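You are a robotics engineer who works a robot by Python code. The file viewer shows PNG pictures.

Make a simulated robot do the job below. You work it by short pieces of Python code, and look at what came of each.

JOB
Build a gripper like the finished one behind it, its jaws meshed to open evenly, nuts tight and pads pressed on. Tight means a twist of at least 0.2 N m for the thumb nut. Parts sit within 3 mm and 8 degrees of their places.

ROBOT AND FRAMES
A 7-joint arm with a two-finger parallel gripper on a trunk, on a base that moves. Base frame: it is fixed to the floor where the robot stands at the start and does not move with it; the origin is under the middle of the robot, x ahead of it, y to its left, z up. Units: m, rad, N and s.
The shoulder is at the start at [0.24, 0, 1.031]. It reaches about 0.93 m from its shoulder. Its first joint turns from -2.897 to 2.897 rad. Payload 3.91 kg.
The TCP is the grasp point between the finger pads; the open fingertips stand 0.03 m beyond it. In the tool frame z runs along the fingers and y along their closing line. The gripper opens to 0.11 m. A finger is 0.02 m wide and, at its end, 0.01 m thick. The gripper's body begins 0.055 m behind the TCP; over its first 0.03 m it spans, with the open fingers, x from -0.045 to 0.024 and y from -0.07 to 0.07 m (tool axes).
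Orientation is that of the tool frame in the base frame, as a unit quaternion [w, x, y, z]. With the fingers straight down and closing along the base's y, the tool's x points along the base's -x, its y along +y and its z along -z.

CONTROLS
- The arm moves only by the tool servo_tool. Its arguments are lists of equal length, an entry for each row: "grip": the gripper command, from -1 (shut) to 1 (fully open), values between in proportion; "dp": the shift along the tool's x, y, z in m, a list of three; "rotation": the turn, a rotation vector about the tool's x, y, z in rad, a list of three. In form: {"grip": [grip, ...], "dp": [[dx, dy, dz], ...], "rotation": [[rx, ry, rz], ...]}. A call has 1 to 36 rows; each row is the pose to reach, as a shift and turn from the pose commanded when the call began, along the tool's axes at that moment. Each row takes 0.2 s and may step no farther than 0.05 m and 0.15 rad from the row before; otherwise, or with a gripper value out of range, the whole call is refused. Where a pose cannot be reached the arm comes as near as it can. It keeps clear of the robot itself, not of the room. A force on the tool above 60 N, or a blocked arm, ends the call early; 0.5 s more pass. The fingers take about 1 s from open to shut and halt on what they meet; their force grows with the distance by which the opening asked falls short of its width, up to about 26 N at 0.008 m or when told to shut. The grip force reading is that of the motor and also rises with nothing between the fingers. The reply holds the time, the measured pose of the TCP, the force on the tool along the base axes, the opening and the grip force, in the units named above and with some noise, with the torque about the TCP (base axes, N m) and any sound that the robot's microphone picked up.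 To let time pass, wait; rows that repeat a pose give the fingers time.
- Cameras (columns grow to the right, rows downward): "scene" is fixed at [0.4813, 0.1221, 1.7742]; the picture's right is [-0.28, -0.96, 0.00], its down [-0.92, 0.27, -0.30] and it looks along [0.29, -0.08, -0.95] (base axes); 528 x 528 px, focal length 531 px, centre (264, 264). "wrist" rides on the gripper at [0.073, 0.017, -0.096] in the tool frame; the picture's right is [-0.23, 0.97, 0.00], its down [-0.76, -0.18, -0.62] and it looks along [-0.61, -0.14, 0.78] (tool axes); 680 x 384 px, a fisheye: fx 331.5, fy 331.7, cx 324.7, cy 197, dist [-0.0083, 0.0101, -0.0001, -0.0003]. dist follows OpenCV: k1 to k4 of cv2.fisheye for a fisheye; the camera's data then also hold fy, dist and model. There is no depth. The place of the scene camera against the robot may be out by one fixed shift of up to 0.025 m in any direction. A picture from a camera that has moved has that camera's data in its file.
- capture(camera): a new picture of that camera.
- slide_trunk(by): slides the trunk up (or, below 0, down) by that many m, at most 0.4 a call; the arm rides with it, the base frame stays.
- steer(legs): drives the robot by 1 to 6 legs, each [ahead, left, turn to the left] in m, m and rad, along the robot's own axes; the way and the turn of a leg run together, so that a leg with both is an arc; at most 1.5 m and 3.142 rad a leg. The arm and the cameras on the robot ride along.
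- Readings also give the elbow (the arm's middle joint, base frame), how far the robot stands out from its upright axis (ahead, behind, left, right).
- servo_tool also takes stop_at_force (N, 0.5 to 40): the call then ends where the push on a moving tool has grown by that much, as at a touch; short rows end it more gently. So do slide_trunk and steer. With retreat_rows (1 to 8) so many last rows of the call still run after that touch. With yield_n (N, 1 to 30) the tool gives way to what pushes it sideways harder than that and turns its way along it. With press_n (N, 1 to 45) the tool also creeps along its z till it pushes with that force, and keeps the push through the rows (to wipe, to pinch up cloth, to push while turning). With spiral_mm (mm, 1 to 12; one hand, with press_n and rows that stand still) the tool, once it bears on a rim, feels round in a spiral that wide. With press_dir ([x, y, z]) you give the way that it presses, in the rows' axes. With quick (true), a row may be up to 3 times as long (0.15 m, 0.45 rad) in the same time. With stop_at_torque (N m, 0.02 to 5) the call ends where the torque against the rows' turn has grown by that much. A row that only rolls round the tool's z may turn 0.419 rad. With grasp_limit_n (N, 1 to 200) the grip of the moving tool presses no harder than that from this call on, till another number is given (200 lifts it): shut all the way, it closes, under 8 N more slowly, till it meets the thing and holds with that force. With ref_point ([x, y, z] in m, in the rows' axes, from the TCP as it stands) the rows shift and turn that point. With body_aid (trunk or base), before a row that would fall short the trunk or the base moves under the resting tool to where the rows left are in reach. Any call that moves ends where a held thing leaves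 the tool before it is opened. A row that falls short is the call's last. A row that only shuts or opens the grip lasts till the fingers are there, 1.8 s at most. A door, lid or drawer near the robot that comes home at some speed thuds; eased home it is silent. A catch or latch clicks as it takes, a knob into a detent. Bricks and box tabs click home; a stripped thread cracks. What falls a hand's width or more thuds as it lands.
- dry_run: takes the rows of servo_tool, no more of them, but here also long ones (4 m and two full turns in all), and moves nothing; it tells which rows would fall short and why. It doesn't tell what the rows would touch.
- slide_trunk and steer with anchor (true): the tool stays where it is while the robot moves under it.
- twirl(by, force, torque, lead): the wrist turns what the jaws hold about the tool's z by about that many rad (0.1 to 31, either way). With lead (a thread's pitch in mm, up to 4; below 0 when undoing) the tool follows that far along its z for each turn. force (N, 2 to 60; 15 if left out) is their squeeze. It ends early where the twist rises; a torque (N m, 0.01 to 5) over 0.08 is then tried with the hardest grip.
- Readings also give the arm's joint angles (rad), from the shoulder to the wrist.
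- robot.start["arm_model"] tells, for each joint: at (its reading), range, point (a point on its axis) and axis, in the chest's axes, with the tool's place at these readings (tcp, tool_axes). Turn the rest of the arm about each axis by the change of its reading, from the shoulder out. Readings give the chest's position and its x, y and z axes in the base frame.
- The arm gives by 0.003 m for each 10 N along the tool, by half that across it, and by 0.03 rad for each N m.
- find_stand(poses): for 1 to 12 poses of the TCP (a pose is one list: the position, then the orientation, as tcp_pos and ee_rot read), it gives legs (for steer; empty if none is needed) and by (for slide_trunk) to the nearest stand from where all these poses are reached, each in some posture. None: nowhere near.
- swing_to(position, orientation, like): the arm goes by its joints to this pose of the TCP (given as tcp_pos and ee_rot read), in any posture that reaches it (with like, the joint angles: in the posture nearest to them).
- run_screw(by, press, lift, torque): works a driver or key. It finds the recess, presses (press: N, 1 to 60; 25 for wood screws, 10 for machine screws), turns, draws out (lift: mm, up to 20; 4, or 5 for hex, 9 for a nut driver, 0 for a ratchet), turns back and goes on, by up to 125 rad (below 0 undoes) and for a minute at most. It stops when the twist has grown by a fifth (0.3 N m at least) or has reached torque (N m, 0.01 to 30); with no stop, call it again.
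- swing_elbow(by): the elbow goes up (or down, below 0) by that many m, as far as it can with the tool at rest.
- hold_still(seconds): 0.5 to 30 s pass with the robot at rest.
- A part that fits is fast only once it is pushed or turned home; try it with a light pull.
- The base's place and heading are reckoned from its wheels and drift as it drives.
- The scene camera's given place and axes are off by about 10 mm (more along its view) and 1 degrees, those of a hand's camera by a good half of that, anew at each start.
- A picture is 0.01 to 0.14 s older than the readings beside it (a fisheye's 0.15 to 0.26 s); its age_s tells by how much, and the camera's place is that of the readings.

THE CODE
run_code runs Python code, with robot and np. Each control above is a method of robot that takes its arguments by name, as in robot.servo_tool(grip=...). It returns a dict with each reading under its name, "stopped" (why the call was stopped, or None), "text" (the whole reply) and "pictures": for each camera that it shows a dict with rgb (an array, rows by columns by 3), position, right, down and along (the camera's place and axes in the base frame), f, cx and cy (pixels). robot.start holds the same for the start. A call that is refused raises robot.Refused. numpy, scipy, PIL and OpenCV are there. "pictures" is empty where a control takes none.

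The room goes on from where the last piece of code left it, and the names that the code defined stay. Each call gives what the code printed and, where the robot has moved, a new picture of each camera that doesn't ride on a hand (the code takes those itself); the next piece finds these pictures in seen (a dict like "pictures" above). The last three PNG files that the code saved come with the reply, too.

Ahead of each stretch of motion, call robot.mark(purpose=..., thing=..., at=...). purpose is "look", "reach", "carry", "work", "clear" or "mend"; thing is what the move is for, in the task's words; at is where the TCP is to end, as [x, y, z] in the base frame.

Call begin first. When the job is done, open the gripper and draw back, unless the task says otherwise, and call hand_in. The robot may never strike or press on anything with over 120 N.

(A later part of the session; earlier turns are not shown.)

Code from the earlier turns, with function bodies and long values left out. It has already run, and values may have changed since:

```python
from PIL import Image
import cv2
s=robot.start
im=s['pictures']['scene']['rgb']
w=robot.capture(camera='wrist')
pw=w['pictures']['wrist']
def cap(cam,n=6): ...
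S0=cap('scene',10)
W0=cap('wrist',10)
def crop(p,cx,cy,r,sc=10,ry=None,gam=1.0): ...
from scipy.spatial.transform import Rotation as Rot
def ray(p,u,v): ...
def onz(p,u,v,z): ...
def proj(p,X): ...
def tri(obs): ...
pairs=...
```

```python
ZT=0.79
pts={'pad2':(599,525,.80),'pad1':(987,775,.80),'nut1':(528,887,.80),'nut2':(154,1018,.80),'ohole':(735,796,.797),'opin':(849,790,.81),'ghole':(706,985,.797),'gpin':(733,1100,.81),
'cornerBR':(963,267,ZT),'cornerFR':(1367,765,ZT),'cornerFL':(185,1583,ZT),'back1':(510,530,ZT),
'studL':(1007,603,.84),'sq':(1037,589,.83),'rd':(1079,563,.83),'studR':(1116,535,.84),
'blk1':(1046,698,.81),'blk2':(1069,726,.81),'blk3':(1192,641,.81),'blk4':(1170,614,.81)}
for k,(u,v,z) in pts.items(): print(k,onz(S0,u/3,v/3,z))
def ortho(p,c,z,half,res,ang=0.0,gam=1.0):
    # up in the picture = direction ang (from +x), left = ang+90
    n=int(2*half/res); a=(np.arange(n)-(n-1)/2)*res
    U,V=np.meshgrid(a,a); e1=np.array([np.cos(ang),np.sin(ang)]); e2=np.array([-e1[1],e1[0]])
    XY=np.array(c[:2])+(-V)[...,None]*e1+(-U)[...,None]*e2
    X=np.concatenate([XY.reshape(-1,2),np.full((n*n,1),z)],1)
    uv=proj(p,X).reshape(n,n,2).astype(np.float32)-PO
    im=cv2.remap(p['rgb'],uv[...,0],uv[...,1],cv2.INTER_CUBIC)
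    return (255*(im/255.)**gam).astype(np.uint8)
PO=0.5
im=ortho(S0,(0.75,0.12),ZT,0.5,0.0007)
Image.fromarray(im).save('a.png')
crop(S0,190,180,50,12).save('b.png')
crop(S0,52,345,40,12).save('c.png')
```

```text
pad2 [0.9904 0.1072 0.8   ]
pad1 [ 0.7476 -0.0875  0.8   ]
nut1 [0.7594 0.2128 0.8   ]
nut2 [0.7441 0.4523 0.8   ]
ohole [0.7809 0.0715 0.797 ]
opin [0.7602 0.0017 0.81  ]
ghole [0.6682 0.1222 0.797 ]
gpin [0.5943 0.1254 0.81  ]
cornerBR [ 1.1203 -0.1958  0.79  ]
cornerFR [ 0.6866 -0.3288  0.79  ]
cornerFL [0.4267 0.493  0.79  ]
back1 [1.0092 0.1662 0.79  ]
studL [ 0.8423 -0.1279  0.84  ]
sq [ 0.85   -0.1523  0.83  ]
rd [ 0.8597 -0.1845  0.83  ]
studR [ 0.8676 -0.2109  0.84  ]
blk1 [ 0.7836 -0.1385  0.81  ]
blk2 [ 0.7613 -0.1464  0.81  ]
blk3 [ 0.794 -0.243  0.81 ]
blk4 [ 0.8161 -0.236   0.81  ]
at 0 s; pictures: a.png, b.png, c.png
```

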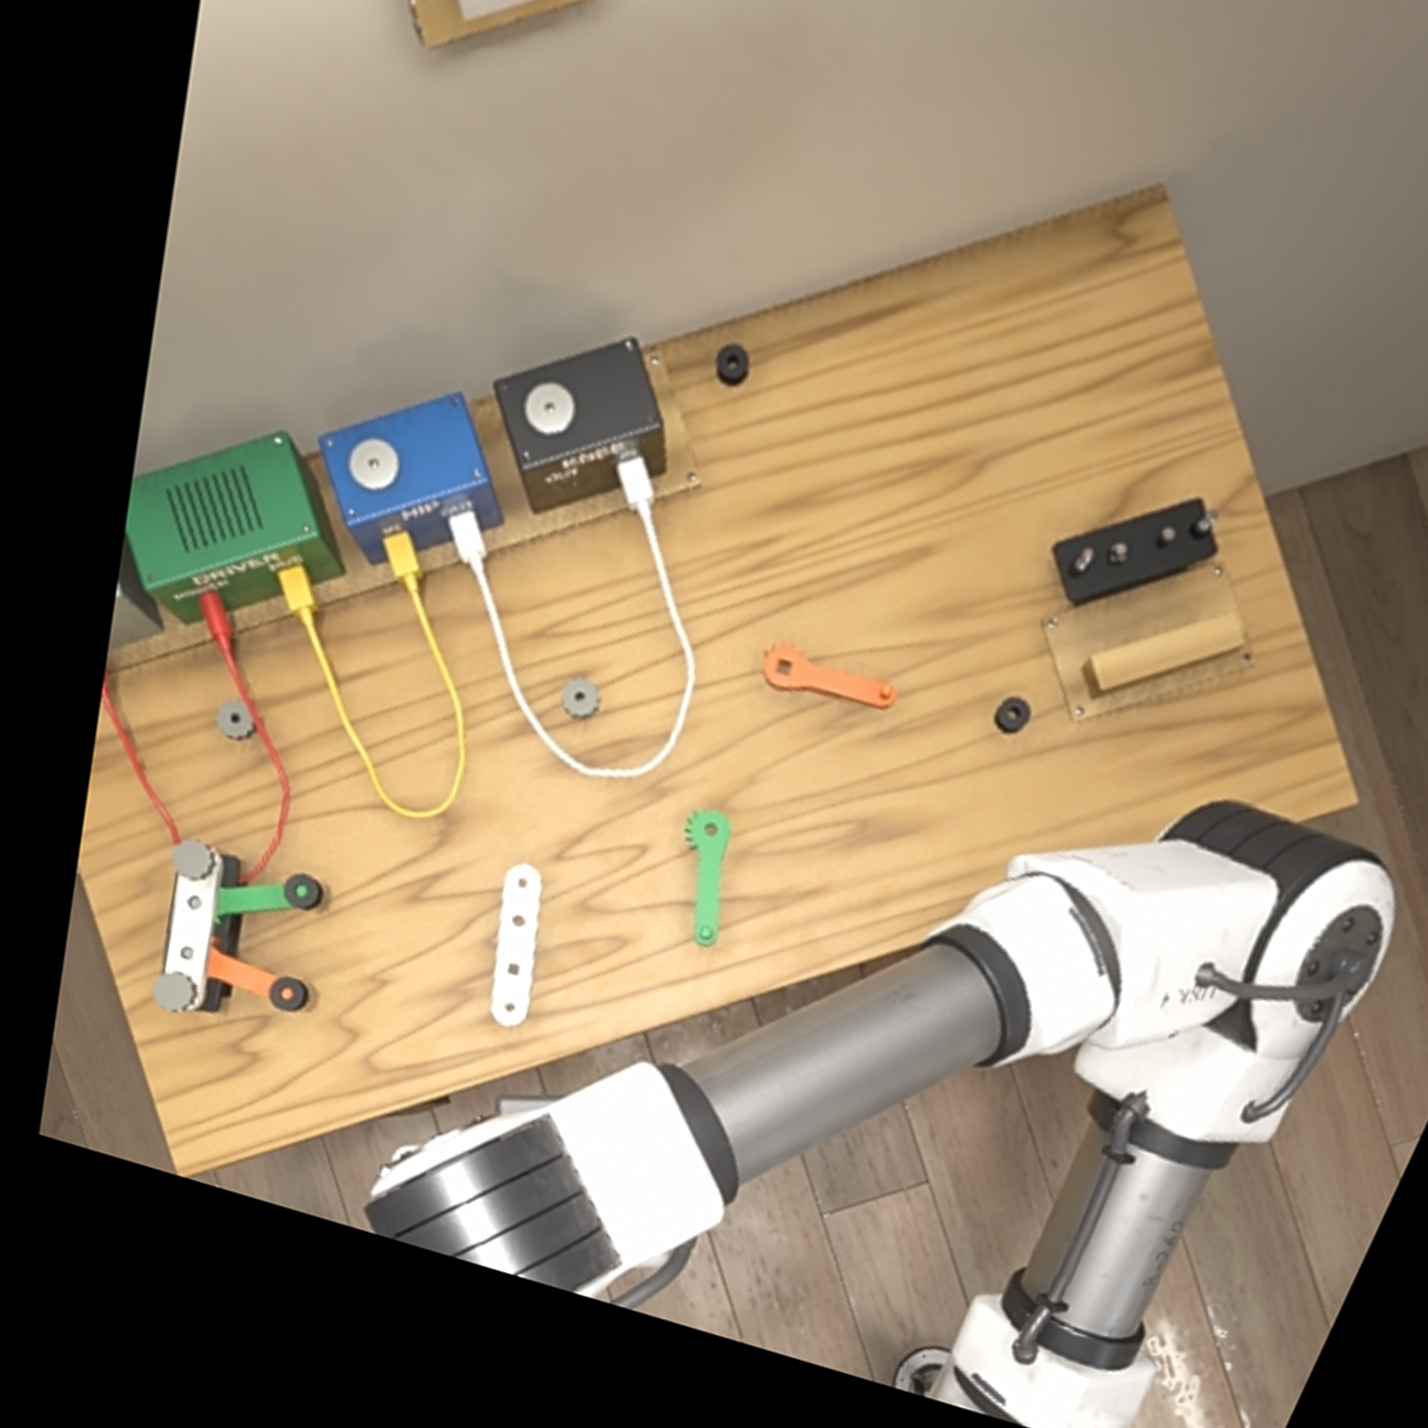

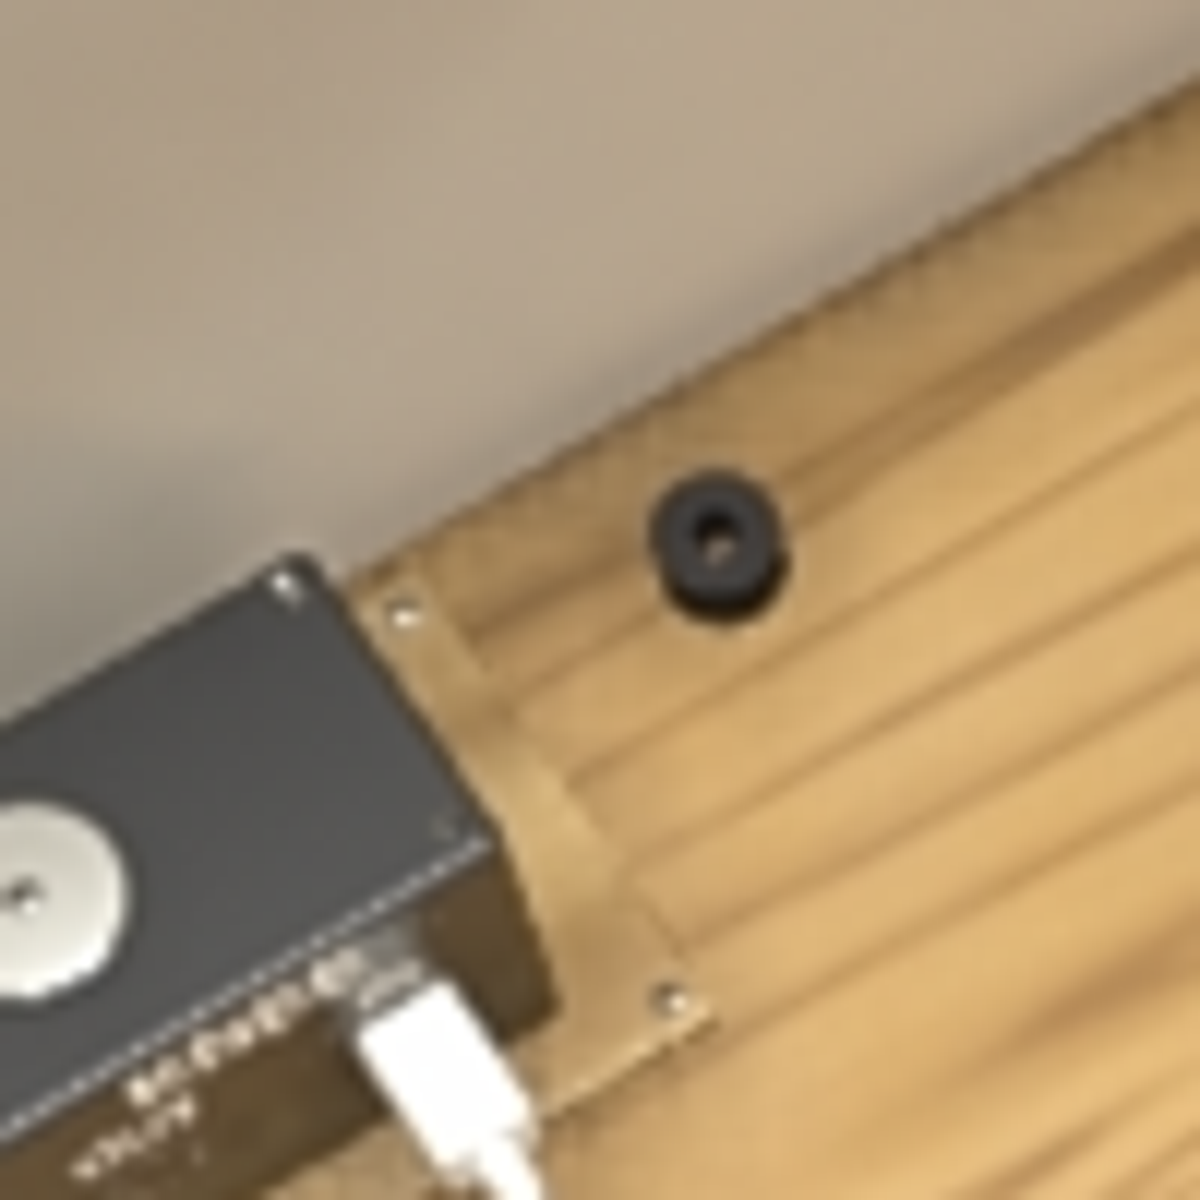

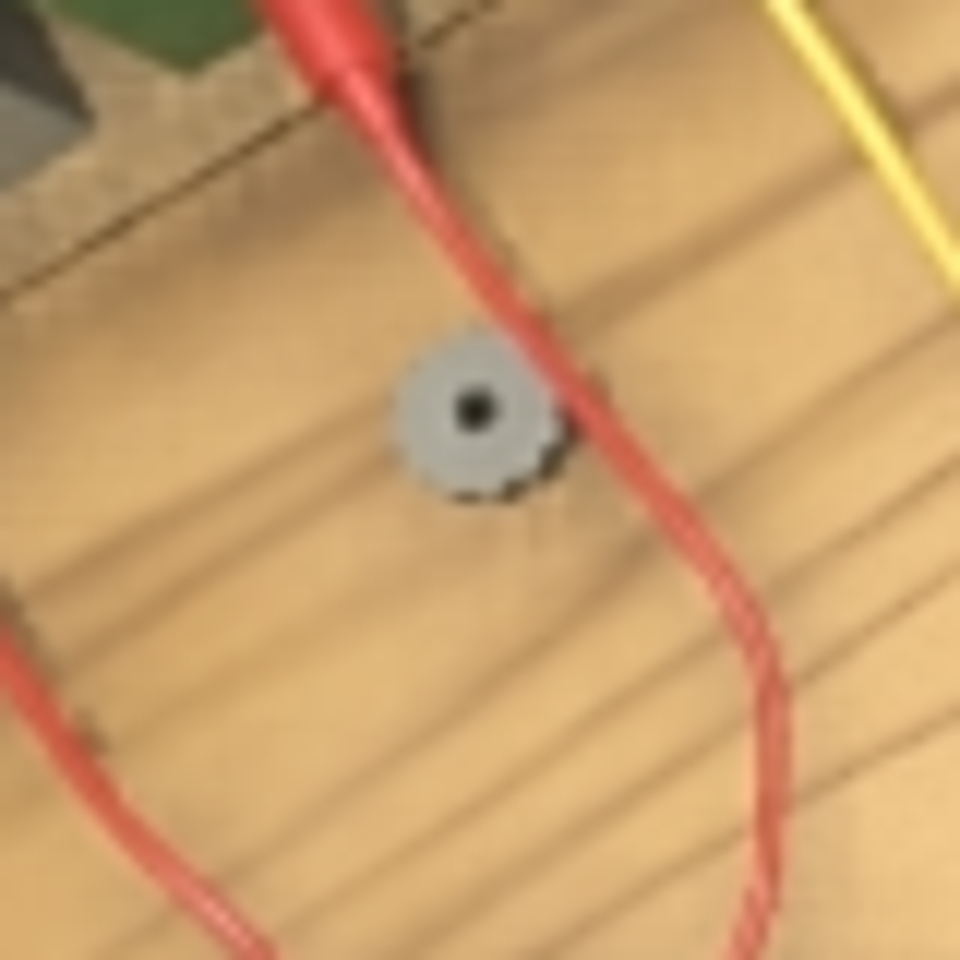

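```python
from scipy.spatial.transform import Slerp
from scipy.interpolate import CubicSpline, PchipInterpolator
print('wall/floor',onz(S0,1168/3,500/3,0),onz(S0,1410/3,346/3,0))
nrm=np.array([np.cos(np.radians(17.3)),np.sin(np.radians(17.3)),0])
print([onz(S0,*a)@nrm for a in [(1168/3,500/3,0),(1410/3,346/3,0),(963/3,267/3,ZT),(510/3,530/3,ZT),(599/3,525/3,.8)]])
def Rq(q): return Rot.from_quat([q[1],q[2],q[3],q[0]]).as_matrix()
def qR(R):
    q=Rot.from_matrix(R).as_quat(); return [q[3],q[0],q[1],q[2]]
def Rh(h,tilt=0.0):
    # fingers down, tool x heading h (deg); tilt about tool y (deg)
    a=np.radians(h); x=np.array([np.cos(a),np.sin(a),0]); z=np.array([0,0,-1.]); y=np.cross(z,x)
    return np.stack([x,y,z],1)@Rot.from_rotvec([0,np.radians(tilt),0]).as_matrix()
def gw(w): return float(np.clip(2*w/0.11-1,-1,1))
CMD={'p':np.array([0.4423,0.1910,1.0898]),'R':Rh(180),'g':1.0}
LOG=[]
def rows_of(poses):
    p0,R0=CMD['p'],CMD['R']
    return dict(dp=[(R0.T@(p-p0)).tolist() for p,R,g in poses],rotation=[Rot.from_matrix(R0.T@R).as_rotvec().tolist() for p,R,g in poses],grip=[float(g) for p,R,g in poses])
def path(p1,R1=None,g1=None,via=(),v=0.04,w=0.135,nmin=2,gfrac=(0,0.7),rfrac=(0,1)):
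    p0,R0,g0=CMD['p'],CMD['R'],CMD['g']; p1=np.array(p1,float)
    R1=R0 if R1 is None else R1; g1=g0 if g1 is None else g1
    P=np.array([p0,*[np.array(x,float) for x in via],p1])
    d=np.r_[0,np.cumsum(np.maximum(np.linalg.norm(np.diff(P,axis=0),axis=1),1e-6))]
    f=PchipInterpolator(d/d[-1],P); rv=Rot.from_matrix(R0.T@R1).as_rotvec()
    def ease(t,a=0.22):
        t=np.clip(t,0,1); vm=1/(1-a)
        return np.where(t<a,vm*t*t/(2*a),np.where(t>1-a,1-vm*(1-t)**2/(2*a),vm*(t-a/2)))
    for n in range(nmin,37):
        t=np.arange(n+1)/n; X=f(ease(t)); sr=ease((t-rfrac[0])/(rfrac[1]-rfrac[0]))
        if np.linalg.norm(np.diff(X,axis=0),axis=1).max()<=v and np.diff(sr).max()*np.linalg.norm(rv)<=w: break
    else: raise Exception('too long')
    sg=np.clip((t-gfrac[0])/(gfrac[1]-gfrac[0]),0,1)
    return [(X[i],R0@Rot.from_rotvec(rv*sr[i]).as_matrix(),g0+(g1-g0)*sg[i]) for i in range(1,n+1)]
def brief(r):
    R=Rq(r['ee_rot'])
    print('t',r['time_s'],'tcp',r['tcp_pos'],'head %.2f'%np.degrees(np.arctan2(R[1,0],R[0,0])),'z',R[:,2],'F',r['contact_force'],'M',r['moment'],'w',r['gripper_width'],'gf',r['grip_force'],'\n q',r['joint angles'],'elbow',r['elbow'],'chest',r['chest position'],'stopped',r['stopped'])
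    std={'time_s','tcp_pos','ee_rot','contact_force','moment','gripper_width','grip_force','joint angles','elbow','trunk travel left (down, up)','robot x, y, heading','stands out','chest position','chest axes'}
    for l in r['text'].split('\n'):
        if l.split(':')[0] not in std: print(' >>',l)
def run(poses,**kw):
    r=robot.servo_tool(**rows_of(poses),**kw); LOG.append(r)
    CMD['g']=poses[-1][2]
    if r['stopped'] or 'press_n' in kw or 'yield_n' in kw:
        CMD['p']=np.array(r['tcp_pos']); CMD['R']=Rq(r['ee_rot'])
    else:
        CMD['p'],CMD['R']=np.array(poses[-1][0]),poses[-1][1]
    brief(r); return r
def dry(poses):
    r=robot.dry_run(**rows_of(poses)); print(len(poses),'rows;',r['text'])
P=path([0.774,0.042,0.915],Rh(74),gw(0.045),via=[(0.64,0.11,1.02)])
dry(P)
for nm,p,R in [('work',(0.825,-0.155,0.85),Rh(5)),('work2',(0.835,-0.2,0.85),Rh(30)),('nut2',(0.744,0.45,0.822),Rh(110)),('pad2',(0.99,0.105,0.822),Rh(197.3)),('pad2t',(0.98,0.102,0.822),Rh(197.3,-20))]:
    print(nm,R[:,2],robot.find_stand(poses=[list(p)+qR(R)])['text'])
```

```text
wall/floor [ 1.2417 -0.5883  0.    ] [ 1.3591 -0.9615  0.    ]
[np.float64(1.0105651621070166), np.float64(1.0116423763299194), np.float64(1.0113448170522508), np.float64(1.0129647931134604), np.float64(0.9774682063055953)]
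18 rows; every row is in reach
work [ 0.  0. -1.] legs: [[0.075, 0.0, 0.0]]
by: 0.0
work2 [ 0.  0. -1.] legs: [[0.075, 0.0, 0.0]]
by: 0.0
nut2 [ 0.  0. -1.] legs: [[0.075, 0.075, 0.0]]
by: 0.0
pad2 [ 0.  0. -1.] legs: [[0.225, 0.0, 0.0]]
by: 0.0
pad2t [ 0.3265  0.1017 -0.9397] legs: [[0.15, 0.0, 0.0]]
by: 0.0
at 0 s; pictures: scene
```

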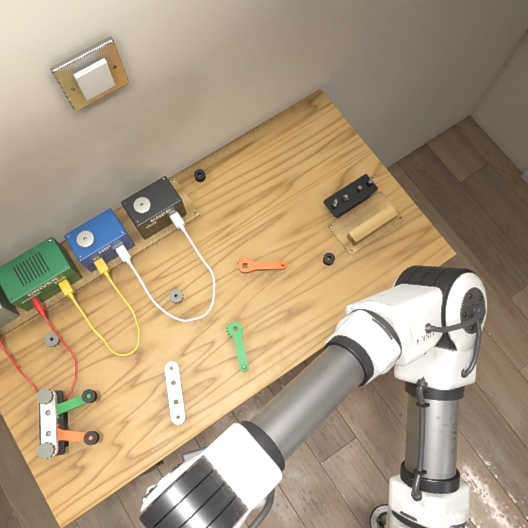

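```python
am=robot.start['arm_model']; Q0=np.array(am['at']); RNG=np.array(am['range']); PT=np.array(am['point']); AX=np.array(am['axis']); AX/=np.linalg.norm(AX,axis=1)[:,None]
def fk(q):
    R=np.eye(3);t=np.zeros(3);pts=[]
    for i in range(7):
        pts.append(R@PT[i]+t)
        Ri=Rot.from_rotvec(AX[i]*(q[i]-Q0[i])).as_matrix()
        t=R@(PT[i]-Ri@PT[i])+t; R=R@Ri
    return R@np.array(am['tcp'])+t,R@np.array(am['tool_axes']).T,np.array(pts)
from scipy.optimize import least_squares
def ik(p,R,chest,q0):
    def f(q):
        a,b,_=fk(q); return np.r_[a+chest-p,0.3*Rot.from_matrix(b.T@R).as_rotvec(),1e-3*(q-q0)]
    s=least_squares(f,np.clip(q0,RNG[:,0]+1e-3,RNG[:,1]-1e-3),bounds=(RNG[:,0],RNG[:,1]))
    return s.x,np.linalg.norm(s.fun[:6])
L=[('orange',(0.774,0.042,0.822),Rh(74)),('work',(0.825,-0.155,0.85),Rh(5)),('green',(0.64,0.12,0.822),Rh(-2)),('work2',(0.835,-0.2,0.85),Rh(30)),('bar',(0.588,0.253,0.822),Rh(-5)),('barw',(0.855,-0.17,0.86),Rh(-72.5)),('nut2',(0.744,0.45,0.822),Rh(110)),('pad2t',(0.98,0.102,0.822),Rh(197.3,-20)),('padw',(0.78,-0.16,0.85),Rh(180,-20))]
print(robot.find_stand(poses=[list(p)+qR(R) for n,p,R in L])['text'])
for ch in [(0.14,0,1.031),(0.29,0.0,1.031),(0.29,0.04,1.12)]:
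    print(ch); q=Q0.copy()
    for n,p,R in L:
        q1,e=ik(np.array(p),R,np.array(ch),Q0 if n in('nut2','pad2t','padw') else q); q=q1
        print(' ',n,q1.round(2),'%.4f'%e,'elbow',fk(q1)[2][3]+ch)
```

```text
legs: [[0.15, 0.0, 0.0]]
by: 0.0
(0.14, 0, 1.031)
  orange [ 0.76  1.51 -1.52  1.67 -1.63  1.62 -0.38] 0.0000 elbow [ 0.5259 -0.2206  1.0097]
  work [ 0.93  1.54 -1.47  1.35 -1.62  1.66  0.33] 0.0000 elbow [ 0.4828 -0.2681  1.0242]
  green [ 0.76  1.47 -1.52  2.11 -1.64  1.67  1.38] 0.0000 elbow [ 0.524  -0.2211  0.9952]
  work2 [ 0.94  1.55 -1.48  1.23 -1.62  1.65 -0.23] 0.0000 elbow [ 0.4811 -0.2696  1.0276]
  bar [ 0.4   1.46 -1.51  2.06 -1.65  1.68  1.74] 0.0000 elbow [ 0.5833 -0.1069  0.9917]
  barw [ 0.85  1.54 -1.43  1.17 -1.65  1.69  1.58] 0.0000 elbow [ 0.5038 -0.2474  1.0262]
  nut2 [-0.27  1.55 -1.53  0.93 -1.61  1.58 -0.73] 0.0000 elbow [0.578  0.1287 1.0234]
  pad2t [ 0.33  1.54 -1.56  0.91 -1.7   1.23 -2.85] 0.0000 elbow [ 0.5916 -0.0844  1.0193]
  padw [ 1.24  1.56 -1.54  1.82 -1.76  1.32 -2.54] 0.0000 elbow [ 0.3904 -0.329   1.03  ]
(0.29, 0.0, 1.031)
  orange [ 1.    1.48 -1.54  2.21 -1.62  1.65 -0.08] 0.0000 elbow [ 0.6148 -0.2817  1.0005]
  work [ 1.31  1.51 -1.47  1.95 -1.59  1.69  0.55] 0.0000 elbow [ 0.5162 -0.3385  1.0121]
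  green [ 0.83  1.44 -1.55  2.55 -1.62  1.69  1.75] 0.0000 elbow [ 0.6578 -0.2388  0.9853]
  work2 [ 1.34  1.5  -1.46  1.85 -1.6   1.7  -0.02] 0.0000 elbow [ 0.5054 -0.3422  1.0106]
  bar [ 0.3   1.41 -1.52  2.42 -1.64  1.72  2.2 ] 0.0000 elbow [ 0.7402 -0.0709  0.9747]
  barw [ 1.24  1.44 -1.38  1.83 -1.65  1.79  1.83] 0.0000 elbow [ 0.538  -0.3276  0.991 ]
  nut2 [-0.15  1.52 -1.53  1.51 -1.62  1.61 -0.26] 0.0000 elbow [0.7404 0.0885 1.0152]
  pad2t [ 0.69  1.57 -1.61  1.69 -1.81  1.27 -2.4 ] 0.0000 elbow [ 0.6896 -0.2028  1.0293]
  padw [ 1.61  1.54 -1.52  2.3  -1.78  1.36 -2.44] 0.0000 elbow [ 0.41   -0.3611  1.0219]
(0.29, 0.04, 1.12)
  orange [ 1.11  1.38 -1.74  2.18 -1.83  1.55 -0.2 ] 0.0000 elbow [ 0.5765 -0.2605  1.0442]
  work [ 1.37  1.38 -1.6   1.88 -1.76  1.61  0.42] 0.0000 elbow [ 0.4934 -0.2994  1.0492]
  green [ 1.09  1.09 -1.81  2.55 -2.04  1.84  1.48] 0.0000 elbow [ 0.565  -0.2244  0.9459]
  work2 [ 1.39  1.32 -1.53  1.77 -1.81  1.66 -0.16] 0.0000 elbow [ 0.4873 -0.2972  1.0324]
  bar [ 0.56  0.9  -1.7   2.47 -2.12  2.01  1.92] 0.0000 elbow [ 0.6446 -0.0775  0.8915]
  barw [ 1.26  1.07 -1.28  1.76 -2.03  1.92  1.61] 0.0000 elbow [ 0.5204 -0.2558  0.9576]
  nut2 [-0.04  1.36 -1.61  1.61 -1.78  1.54 -0.26] 0.0000 elbow [0.7404 0.0887 1.0447]
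  pad2t [ 0.76  1.49 -1.77  1.67 -1.9   1.11 -2.44] 0.0000 elbow [ 0.6743 -0.181   1.0858]
  padw [ 1.64  1.62 -1.82  2.21 -1.9   1.06 -2.48] 0.0000 elbow [ 0.3979 -0.3216  1.1285]
at 0 s; pictures: scene
```

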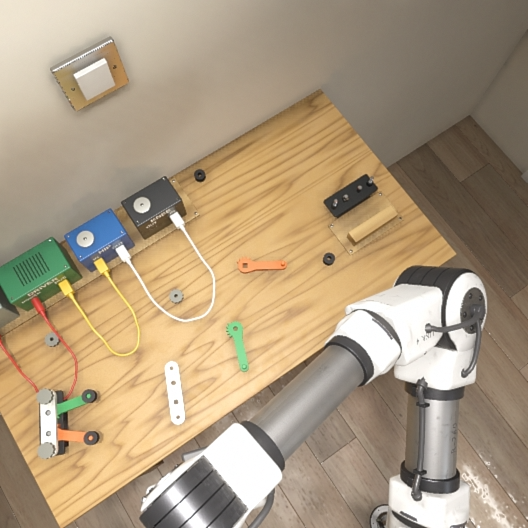

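```python
robot.mark(purpose='reach',thing='orange jaw',at=[0.774,0.042,0.822])
r=robot.steer(legs=[[0.09,0,0]]); brief(r); print(r['robot x, y, heading'])
W1=cap('wrist',10)
for i in range(3):
    p=robot.capture(camera='wrist')['pictures']['wrist']; print(p['position'],p['right'],p['along'])
CMD['p']=np.array(r['tcp_pos']);CMD['R']=Rq(r['ee_rot'])
P=path([0.774,0.042,0.915],Rh(74),gw(0.045),via=[(0.68,0.10,1.01)])
dry(P)
r=run(P)
W2=cap('wrist',10)
for i in range(3):
    p=robot.capture(camera='wrist')['pictures']['wrist']; print(p['position'],p['right'],p['along'],p['age_s'])
def show(p,name='a.png',sc=2,gam=1.0):
    im=(255*(p['rgb']/255.)**gam).astype(np.uint8)
    Image.fromarray(im).resize((im.shape[1]*sc,im.shape[0]*sc),Image.BICUBIC).save(name)
show(W2)
```

```text
t 1.4 tcp [0.5302, 0.1903, 1.0898] head 180.00 z [ 0.  0. -1.] F [1.0, -0.1, -0.2] M [0.03, 0.02, -0.01] w 0.1099 gf 0.2 
 q [0.417, 1.824, -0.843, 2.222, -0.887, 1.939, -1.108] elbow [0.6513, -0.1138, 1.1419] chest [0.2283, -0.0006, 1.0316] stopped None
[0.086, -0.0013, -0.002]
[0.458  0.2087 1.1858] [0.2285 0.9735 0.0003] [ 0.6065 -0.1421 -0.7823]
[0.458  0.2087 1.1858] [0.2285 0.9735 0.0003] [ 0.6065 -0.1421 -0.7823]
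[0.458  0.2087 1.1858] [0.2285 0.9735 0.0003] [ 0.6065 -0.1421 -0.7823]
18 rows; every row is in reach
t 5.2 tcp [0.7748, 0.0428, 0.9149] head 74.15 z [-0.0004 -0.0028 -1.    ] F [1.0, -0.1, -0.4] M [0.0, -0.02, -0.02] w 0.045 gf 0.1 
 q [0.913, 1.805, -1.492, 1.967, -1.325, 1.553, -0.234] elbow [0.567, -0.2559, 1.1181] chest [0.2284, -0.0006, 1.0317] stopped None
 >> joints allow a turn about the tool's z of: [3.316, -2.793]
[0.8109 0.107  1.0105] [ 0.8748 -0.4846 -0.0011] [-0.3033 -0.5456 -0.7812] 0.209
[0.8109 0.107  1.0105] [ 0.8748 -0.4846 -0.0011] [-0.3033 -0.5456 -0.7812] 0.209
[0.8109 0.107  1.0105] [ 0.8748 -0.4846 -0.0011] [-0.3033 -0.5456 -0.7812] 0.209
at 5 s; pictures: scene, a.png
```

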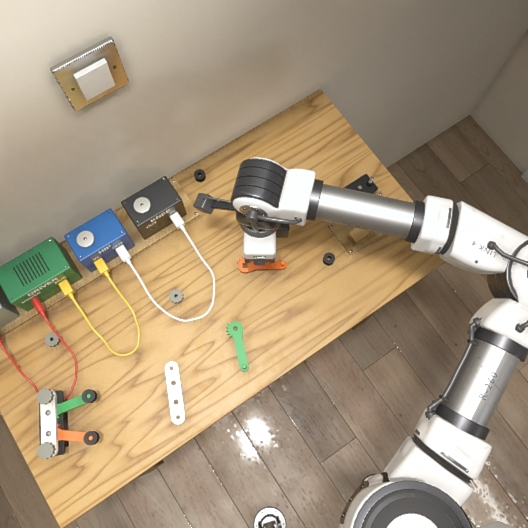

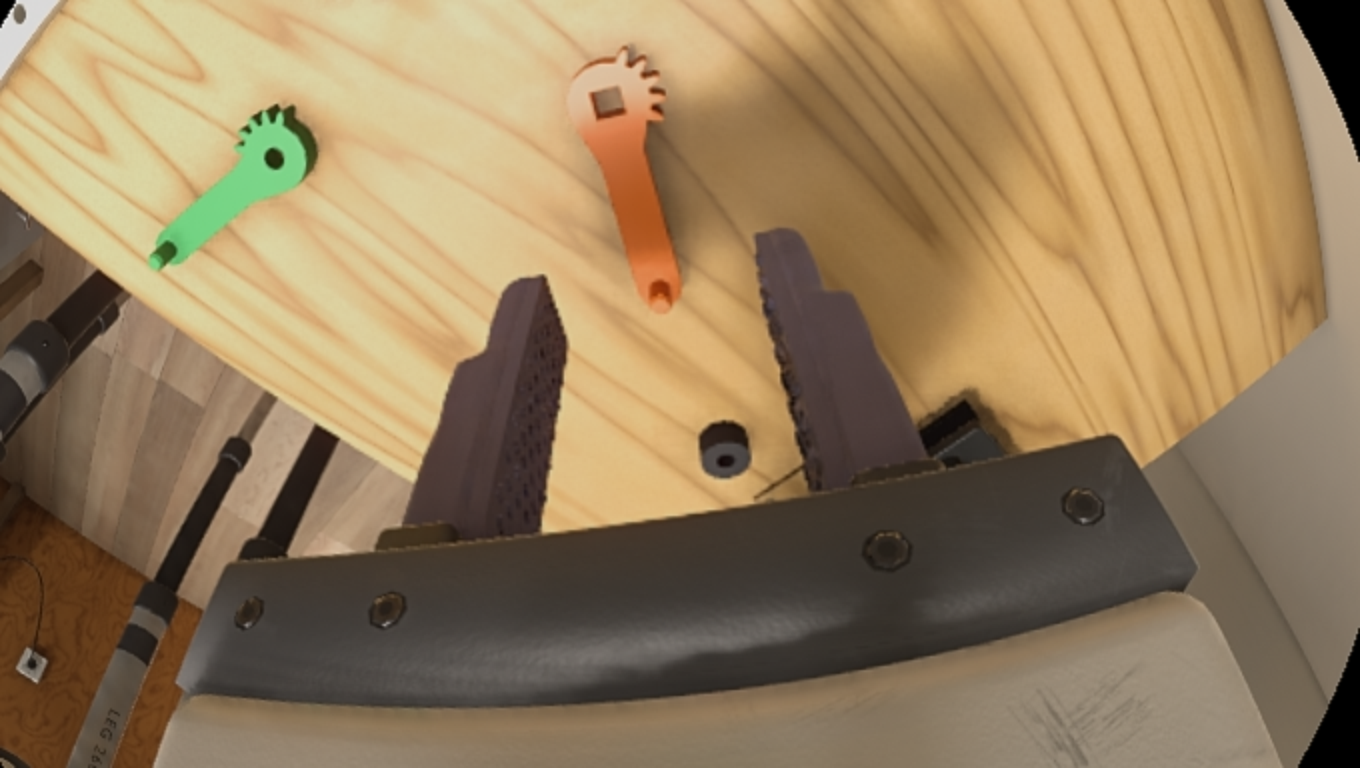

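```python
RC0=Rh(180).T@np.stack([W0['right'],W0['down'],W0['along']],1)
for W,r in [(W0,robot.start),(W2,LOG[-1])]:
    R=Rq(r['ee_rot']); print(R.T@(W['position']-np.array(r['tcp_pos']))); print(R.T@np.stack([W['right'],W['down'],W['along']],1))
def gridcrop(p,x0,y0,x1,y1,sc=10,gam=1.0,pts=(),step=10,lines=()):
    im=p['rgb'] if isinstance(p,dict) else p
    I=np.array(Image.fromarray(im).crop((x0,y0,x1,y1)).resize(((x1-x0)*sc,(y1-y0)*sc),Image.BICUBIC))
    I=np.ascontiguousarray((255*(I/255.)**gam).astype(np.uint8))
    for x in range(-(-x0//step)*step,x1,step):
        cv2.line(I,((x-x0)*sc,0),((x-x0)*sc,12),(0,0,255),1); cv2.putText(I,str(x),((x-x0)*sc+2,24),0,0.45,(0,0,255),1)
    for y in range(-(-y0//step)*step,y1,step):
        cv2.line(I,(0,(y-y0)*sc),(12,(y-y0)*sc),(0,0,255),1); cv2.putText(I,str(y),(14,(y-y0)*sc+4),0,0.45,(0,0,255),1)
    for u,v in pts: cv2.circle(I,(int(round((u-x0)*sc)),int(round((v-y0)*sc))),3,(0,255,255),-1)
    for k,l in enumerate(lines):
        cv2.polylines(I,[np.round((np.array(l)-[x0,y0])*sc).astype(np.int32)],False,(0,200,255),1,cv2.LINE_AA)
    return Image.fromarray(I)
TC0=np.array([0.073,0.017,-0.096])
def camdict(t,R,base=W0):
    d=dict(base); d.update(position=t,right=R[:,0],down=R[:,1],along=R[:,2]); return d
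ct=camdict(TC0,RC0)
def fing(w): return np.array([[x,s*w/2,z] for s in(-1,1) for x in(-.01,0,.01) for z in (0.03,0.0)])
gridcrop(W2,220,100,440,220,7,0.6,proj(ct,fing(0.045))).save('a.png')
A=gridcrop(W1,150,130,250,230,7,0.6,proj(ct,fing(0.11)));B=gridcrop(W1,430,90,530,190,7,0.6,proj(ct,fing(0.11)))
Image.fromarray(np.hstack([A,B])).save('b.png')
gridcrop(W2,260,10,370,170,8).save('c.png')
```

```text
[ 0.0739  0.016  -0.0959]
[[-0.2287 -0.7607 -0.6074]
 [ 0.9735 -0.1788 -0.1427]
 [ 0.     -0.6239  0.7815]]
[ 0.0714  0.0172 -0.0958]
[[-0.2273 -0.7627 -0.6055]
 [ 0.9739 -0.1767 -0.1431]
 [ 0.0021 -0.6221  0.7828]]
at 5 s; pictures: a.png, b.png, c.png
```

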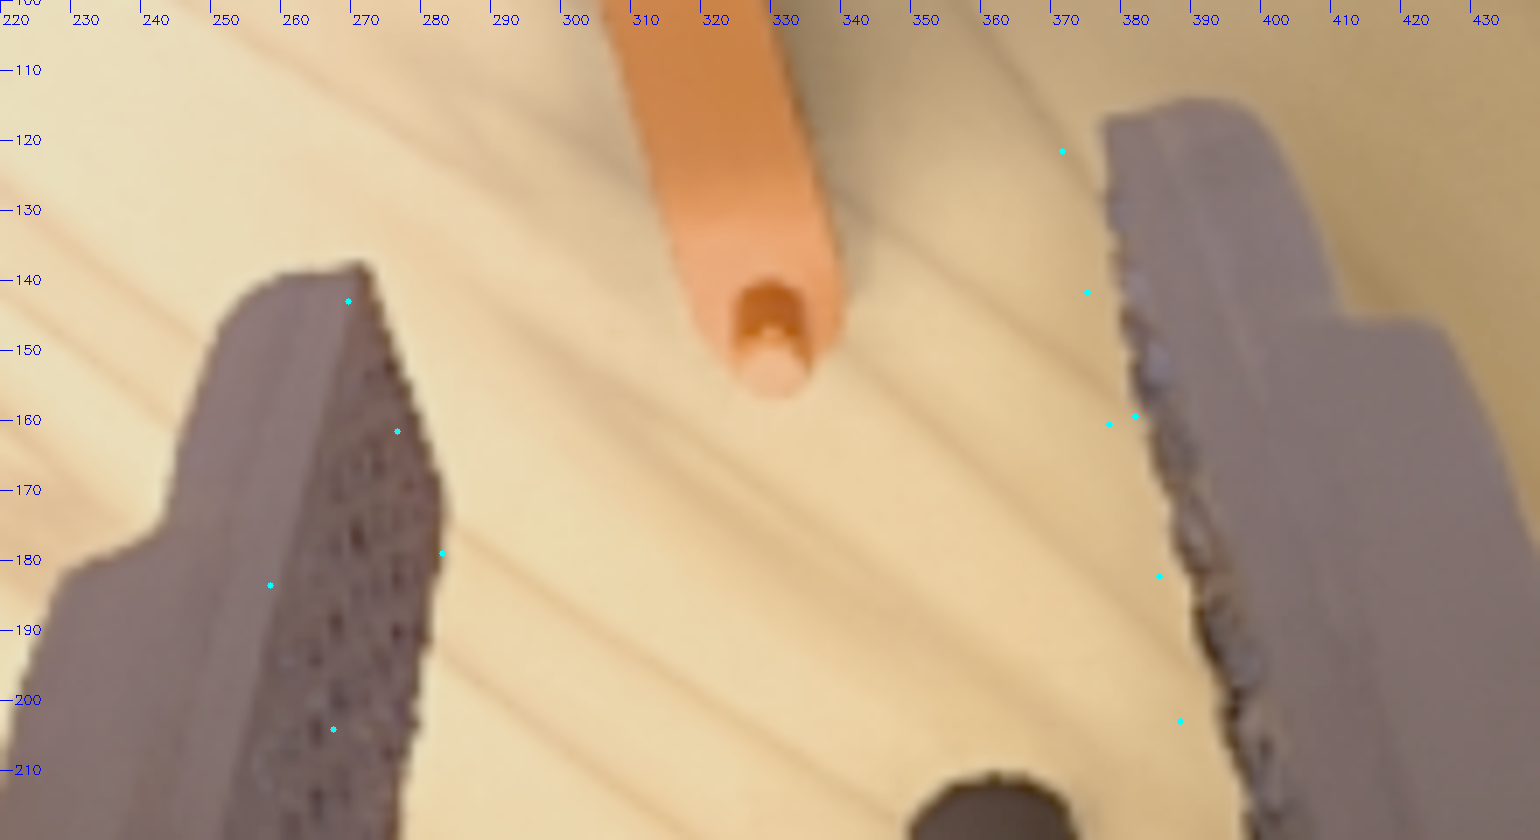

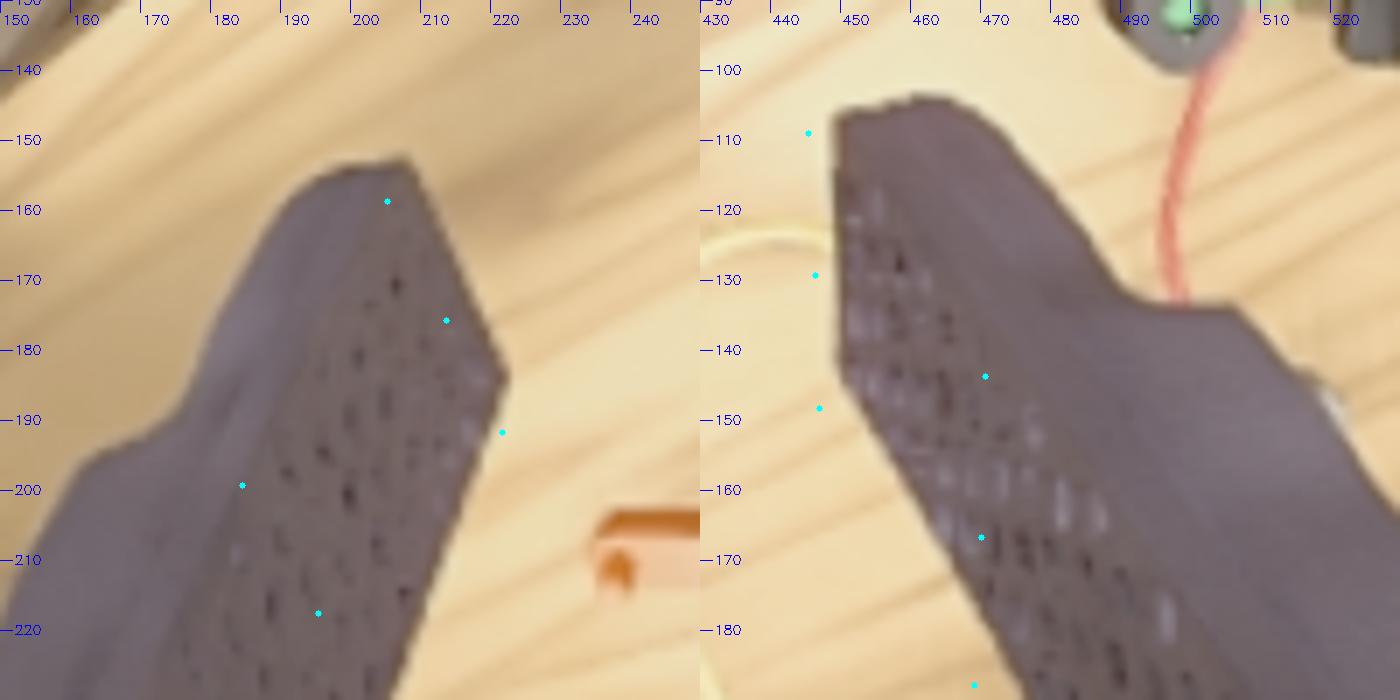

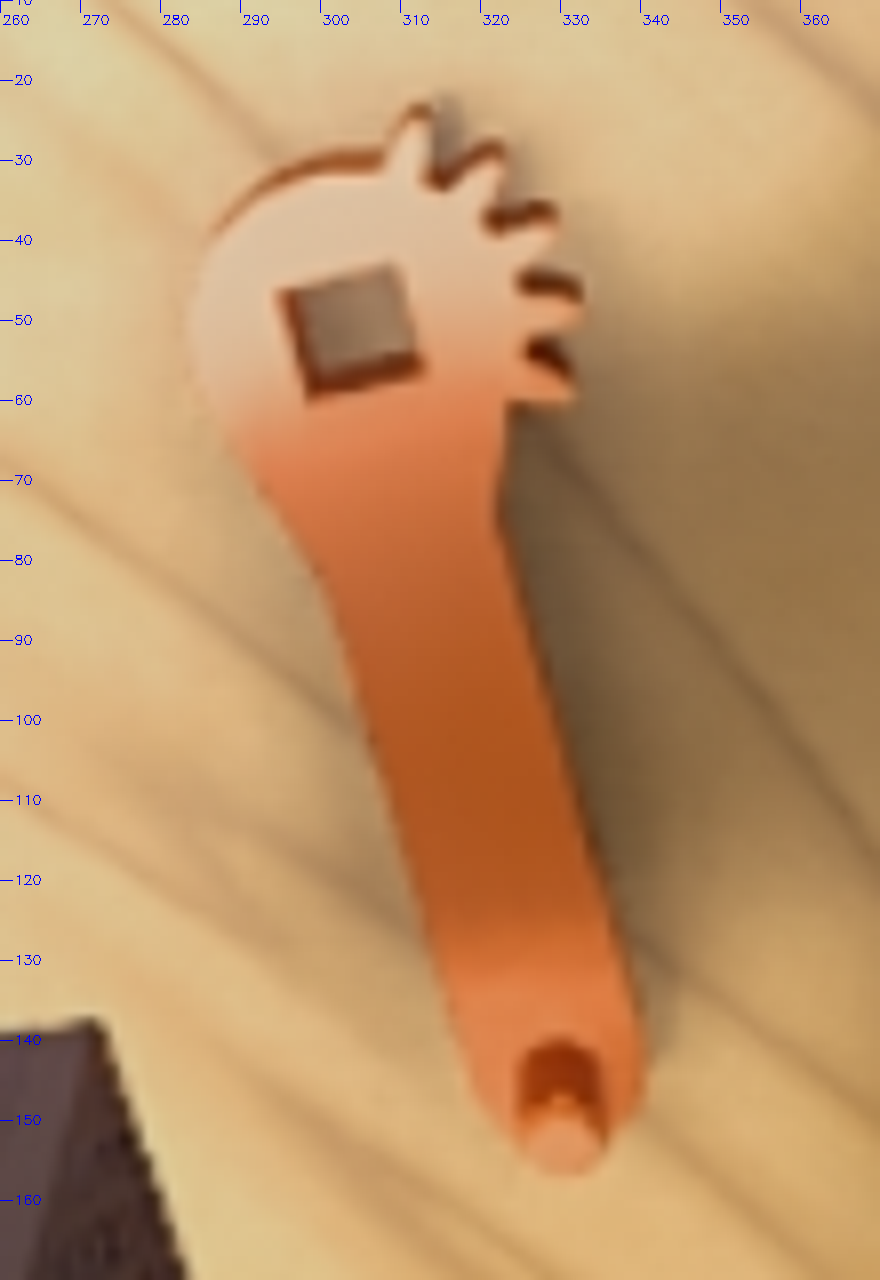

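```python
VIEWS={}
def addview(name,W,r):
    Rc=np.stack([W['right'],W['down'],W['along']],1)
    R1=Rot.from_matrix(Rc@RC0.T); R2=Rot.from_matrix(Rq(r['ee_rot']))
    R=Rot.concatenate([R1,R2]).mean().as_matrix()
    p=0.5*(W['position']-R1.as_matrix()@TC0)+0.5*np.array(r['tcp_pos'])
    VIEWS[name]=dict(W=W,p=p,R=R,d=np.zeros(6),r=r,cmd=dict(CMD))
RC0=Rot.from_matrix(RC0).as_matrix()
addview('w1',W1,dict(tcp_pos=[0.5302,0.1903,1.0898],ee_rot=[0,0,1,0]))
addview('w2',W2,LOG[-1])
CAL=dict(he=np.zeros(6),sc=np.zeros(6),zt=0.79)
def rv(x): return Rot.from_rotvec(x).as_matrix()
def toolcam(he=None):
    he=CAL['he'] if he is None else he
    return camdict(TC0+he[:3],rv(he[3:])@RC0)
def vpose(name,d=None):
    V=VIEWS[name]; d=V['d'] if d is None else d
    return V['p']+d[:3],rv(d[3:])@V['R']
def cam(name,he=None,d=None,sc=None):
    if name=='s':
        sc=CAL['sc'] if sc is None else sc
        return camdict(S0['position']+sc[:3],rv(sc[3:])@np.stack([S0['right'],S0['down'],S0['along']],1),S0)
    he=CAL['he'] if he is None else he
    p,R=vpose(name,d)
    return camdict(p+R@(TC0+he[:3]),R@rv(he[3:])@RC0,VIEWS[name]['W'])
def norm_dirs(p,uv):
    uv=np.array(uv,float).reshape(-1,2)
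    if p.get('model')=='fisheye':
        x=(uv[:,0]-p['cx'])/p['f'];y=(uv[:,1]-p['cy'])/p['fy'];td=np.hypot(x,y);th=td.copy();k=p['dist']
        for _ in range(8): th=td/(1+k[0]*th**2+k[1]*th**4+k[2]*th**6+k[3]*th**8)
        s=np.sin(th)/np.maximum(td,1e-12); return np.stack([x*s,y*s,np.cos(th)],1)
    d=np.stack([(uv[:,0]-p['cx'])/p['f'],(uv[:,1]-p['cy'])/p['f'],np.ones(len(uv))],1); return d/np.linalg.norm(d,axis=1)[:,None]
def bpd(p,dirs,z):
    D=dirs@np.stack([p['right'],p['down'],p['along']]); o=p['position']; return o+D*((z-o[2])/D[:,2])[:,None]
def bp(p,uv,z): return bpd(p,norm_dirs(p,uv),z)
FOBS=[(0.045,-1,1,272.0,137.2),(0.045,-1,-1,283.8,173.5),(0.045,1,1,377.2,116.6),(0.11,-1,1,208.2,152.4),(0.11,-1,-1,222.8,184.0),(0.11,1,1,448.8,106.3),(0.11,1,-1,449.3,142.5)]
show(W1,'a.png')
gridcrop(W1,220,50,420,230,7).save('b.png')
gridcrop(W2,60,40,170,145,10).save('c.png')
```

```text
at 5 s; pictures: a.png, b.png, c.png
```

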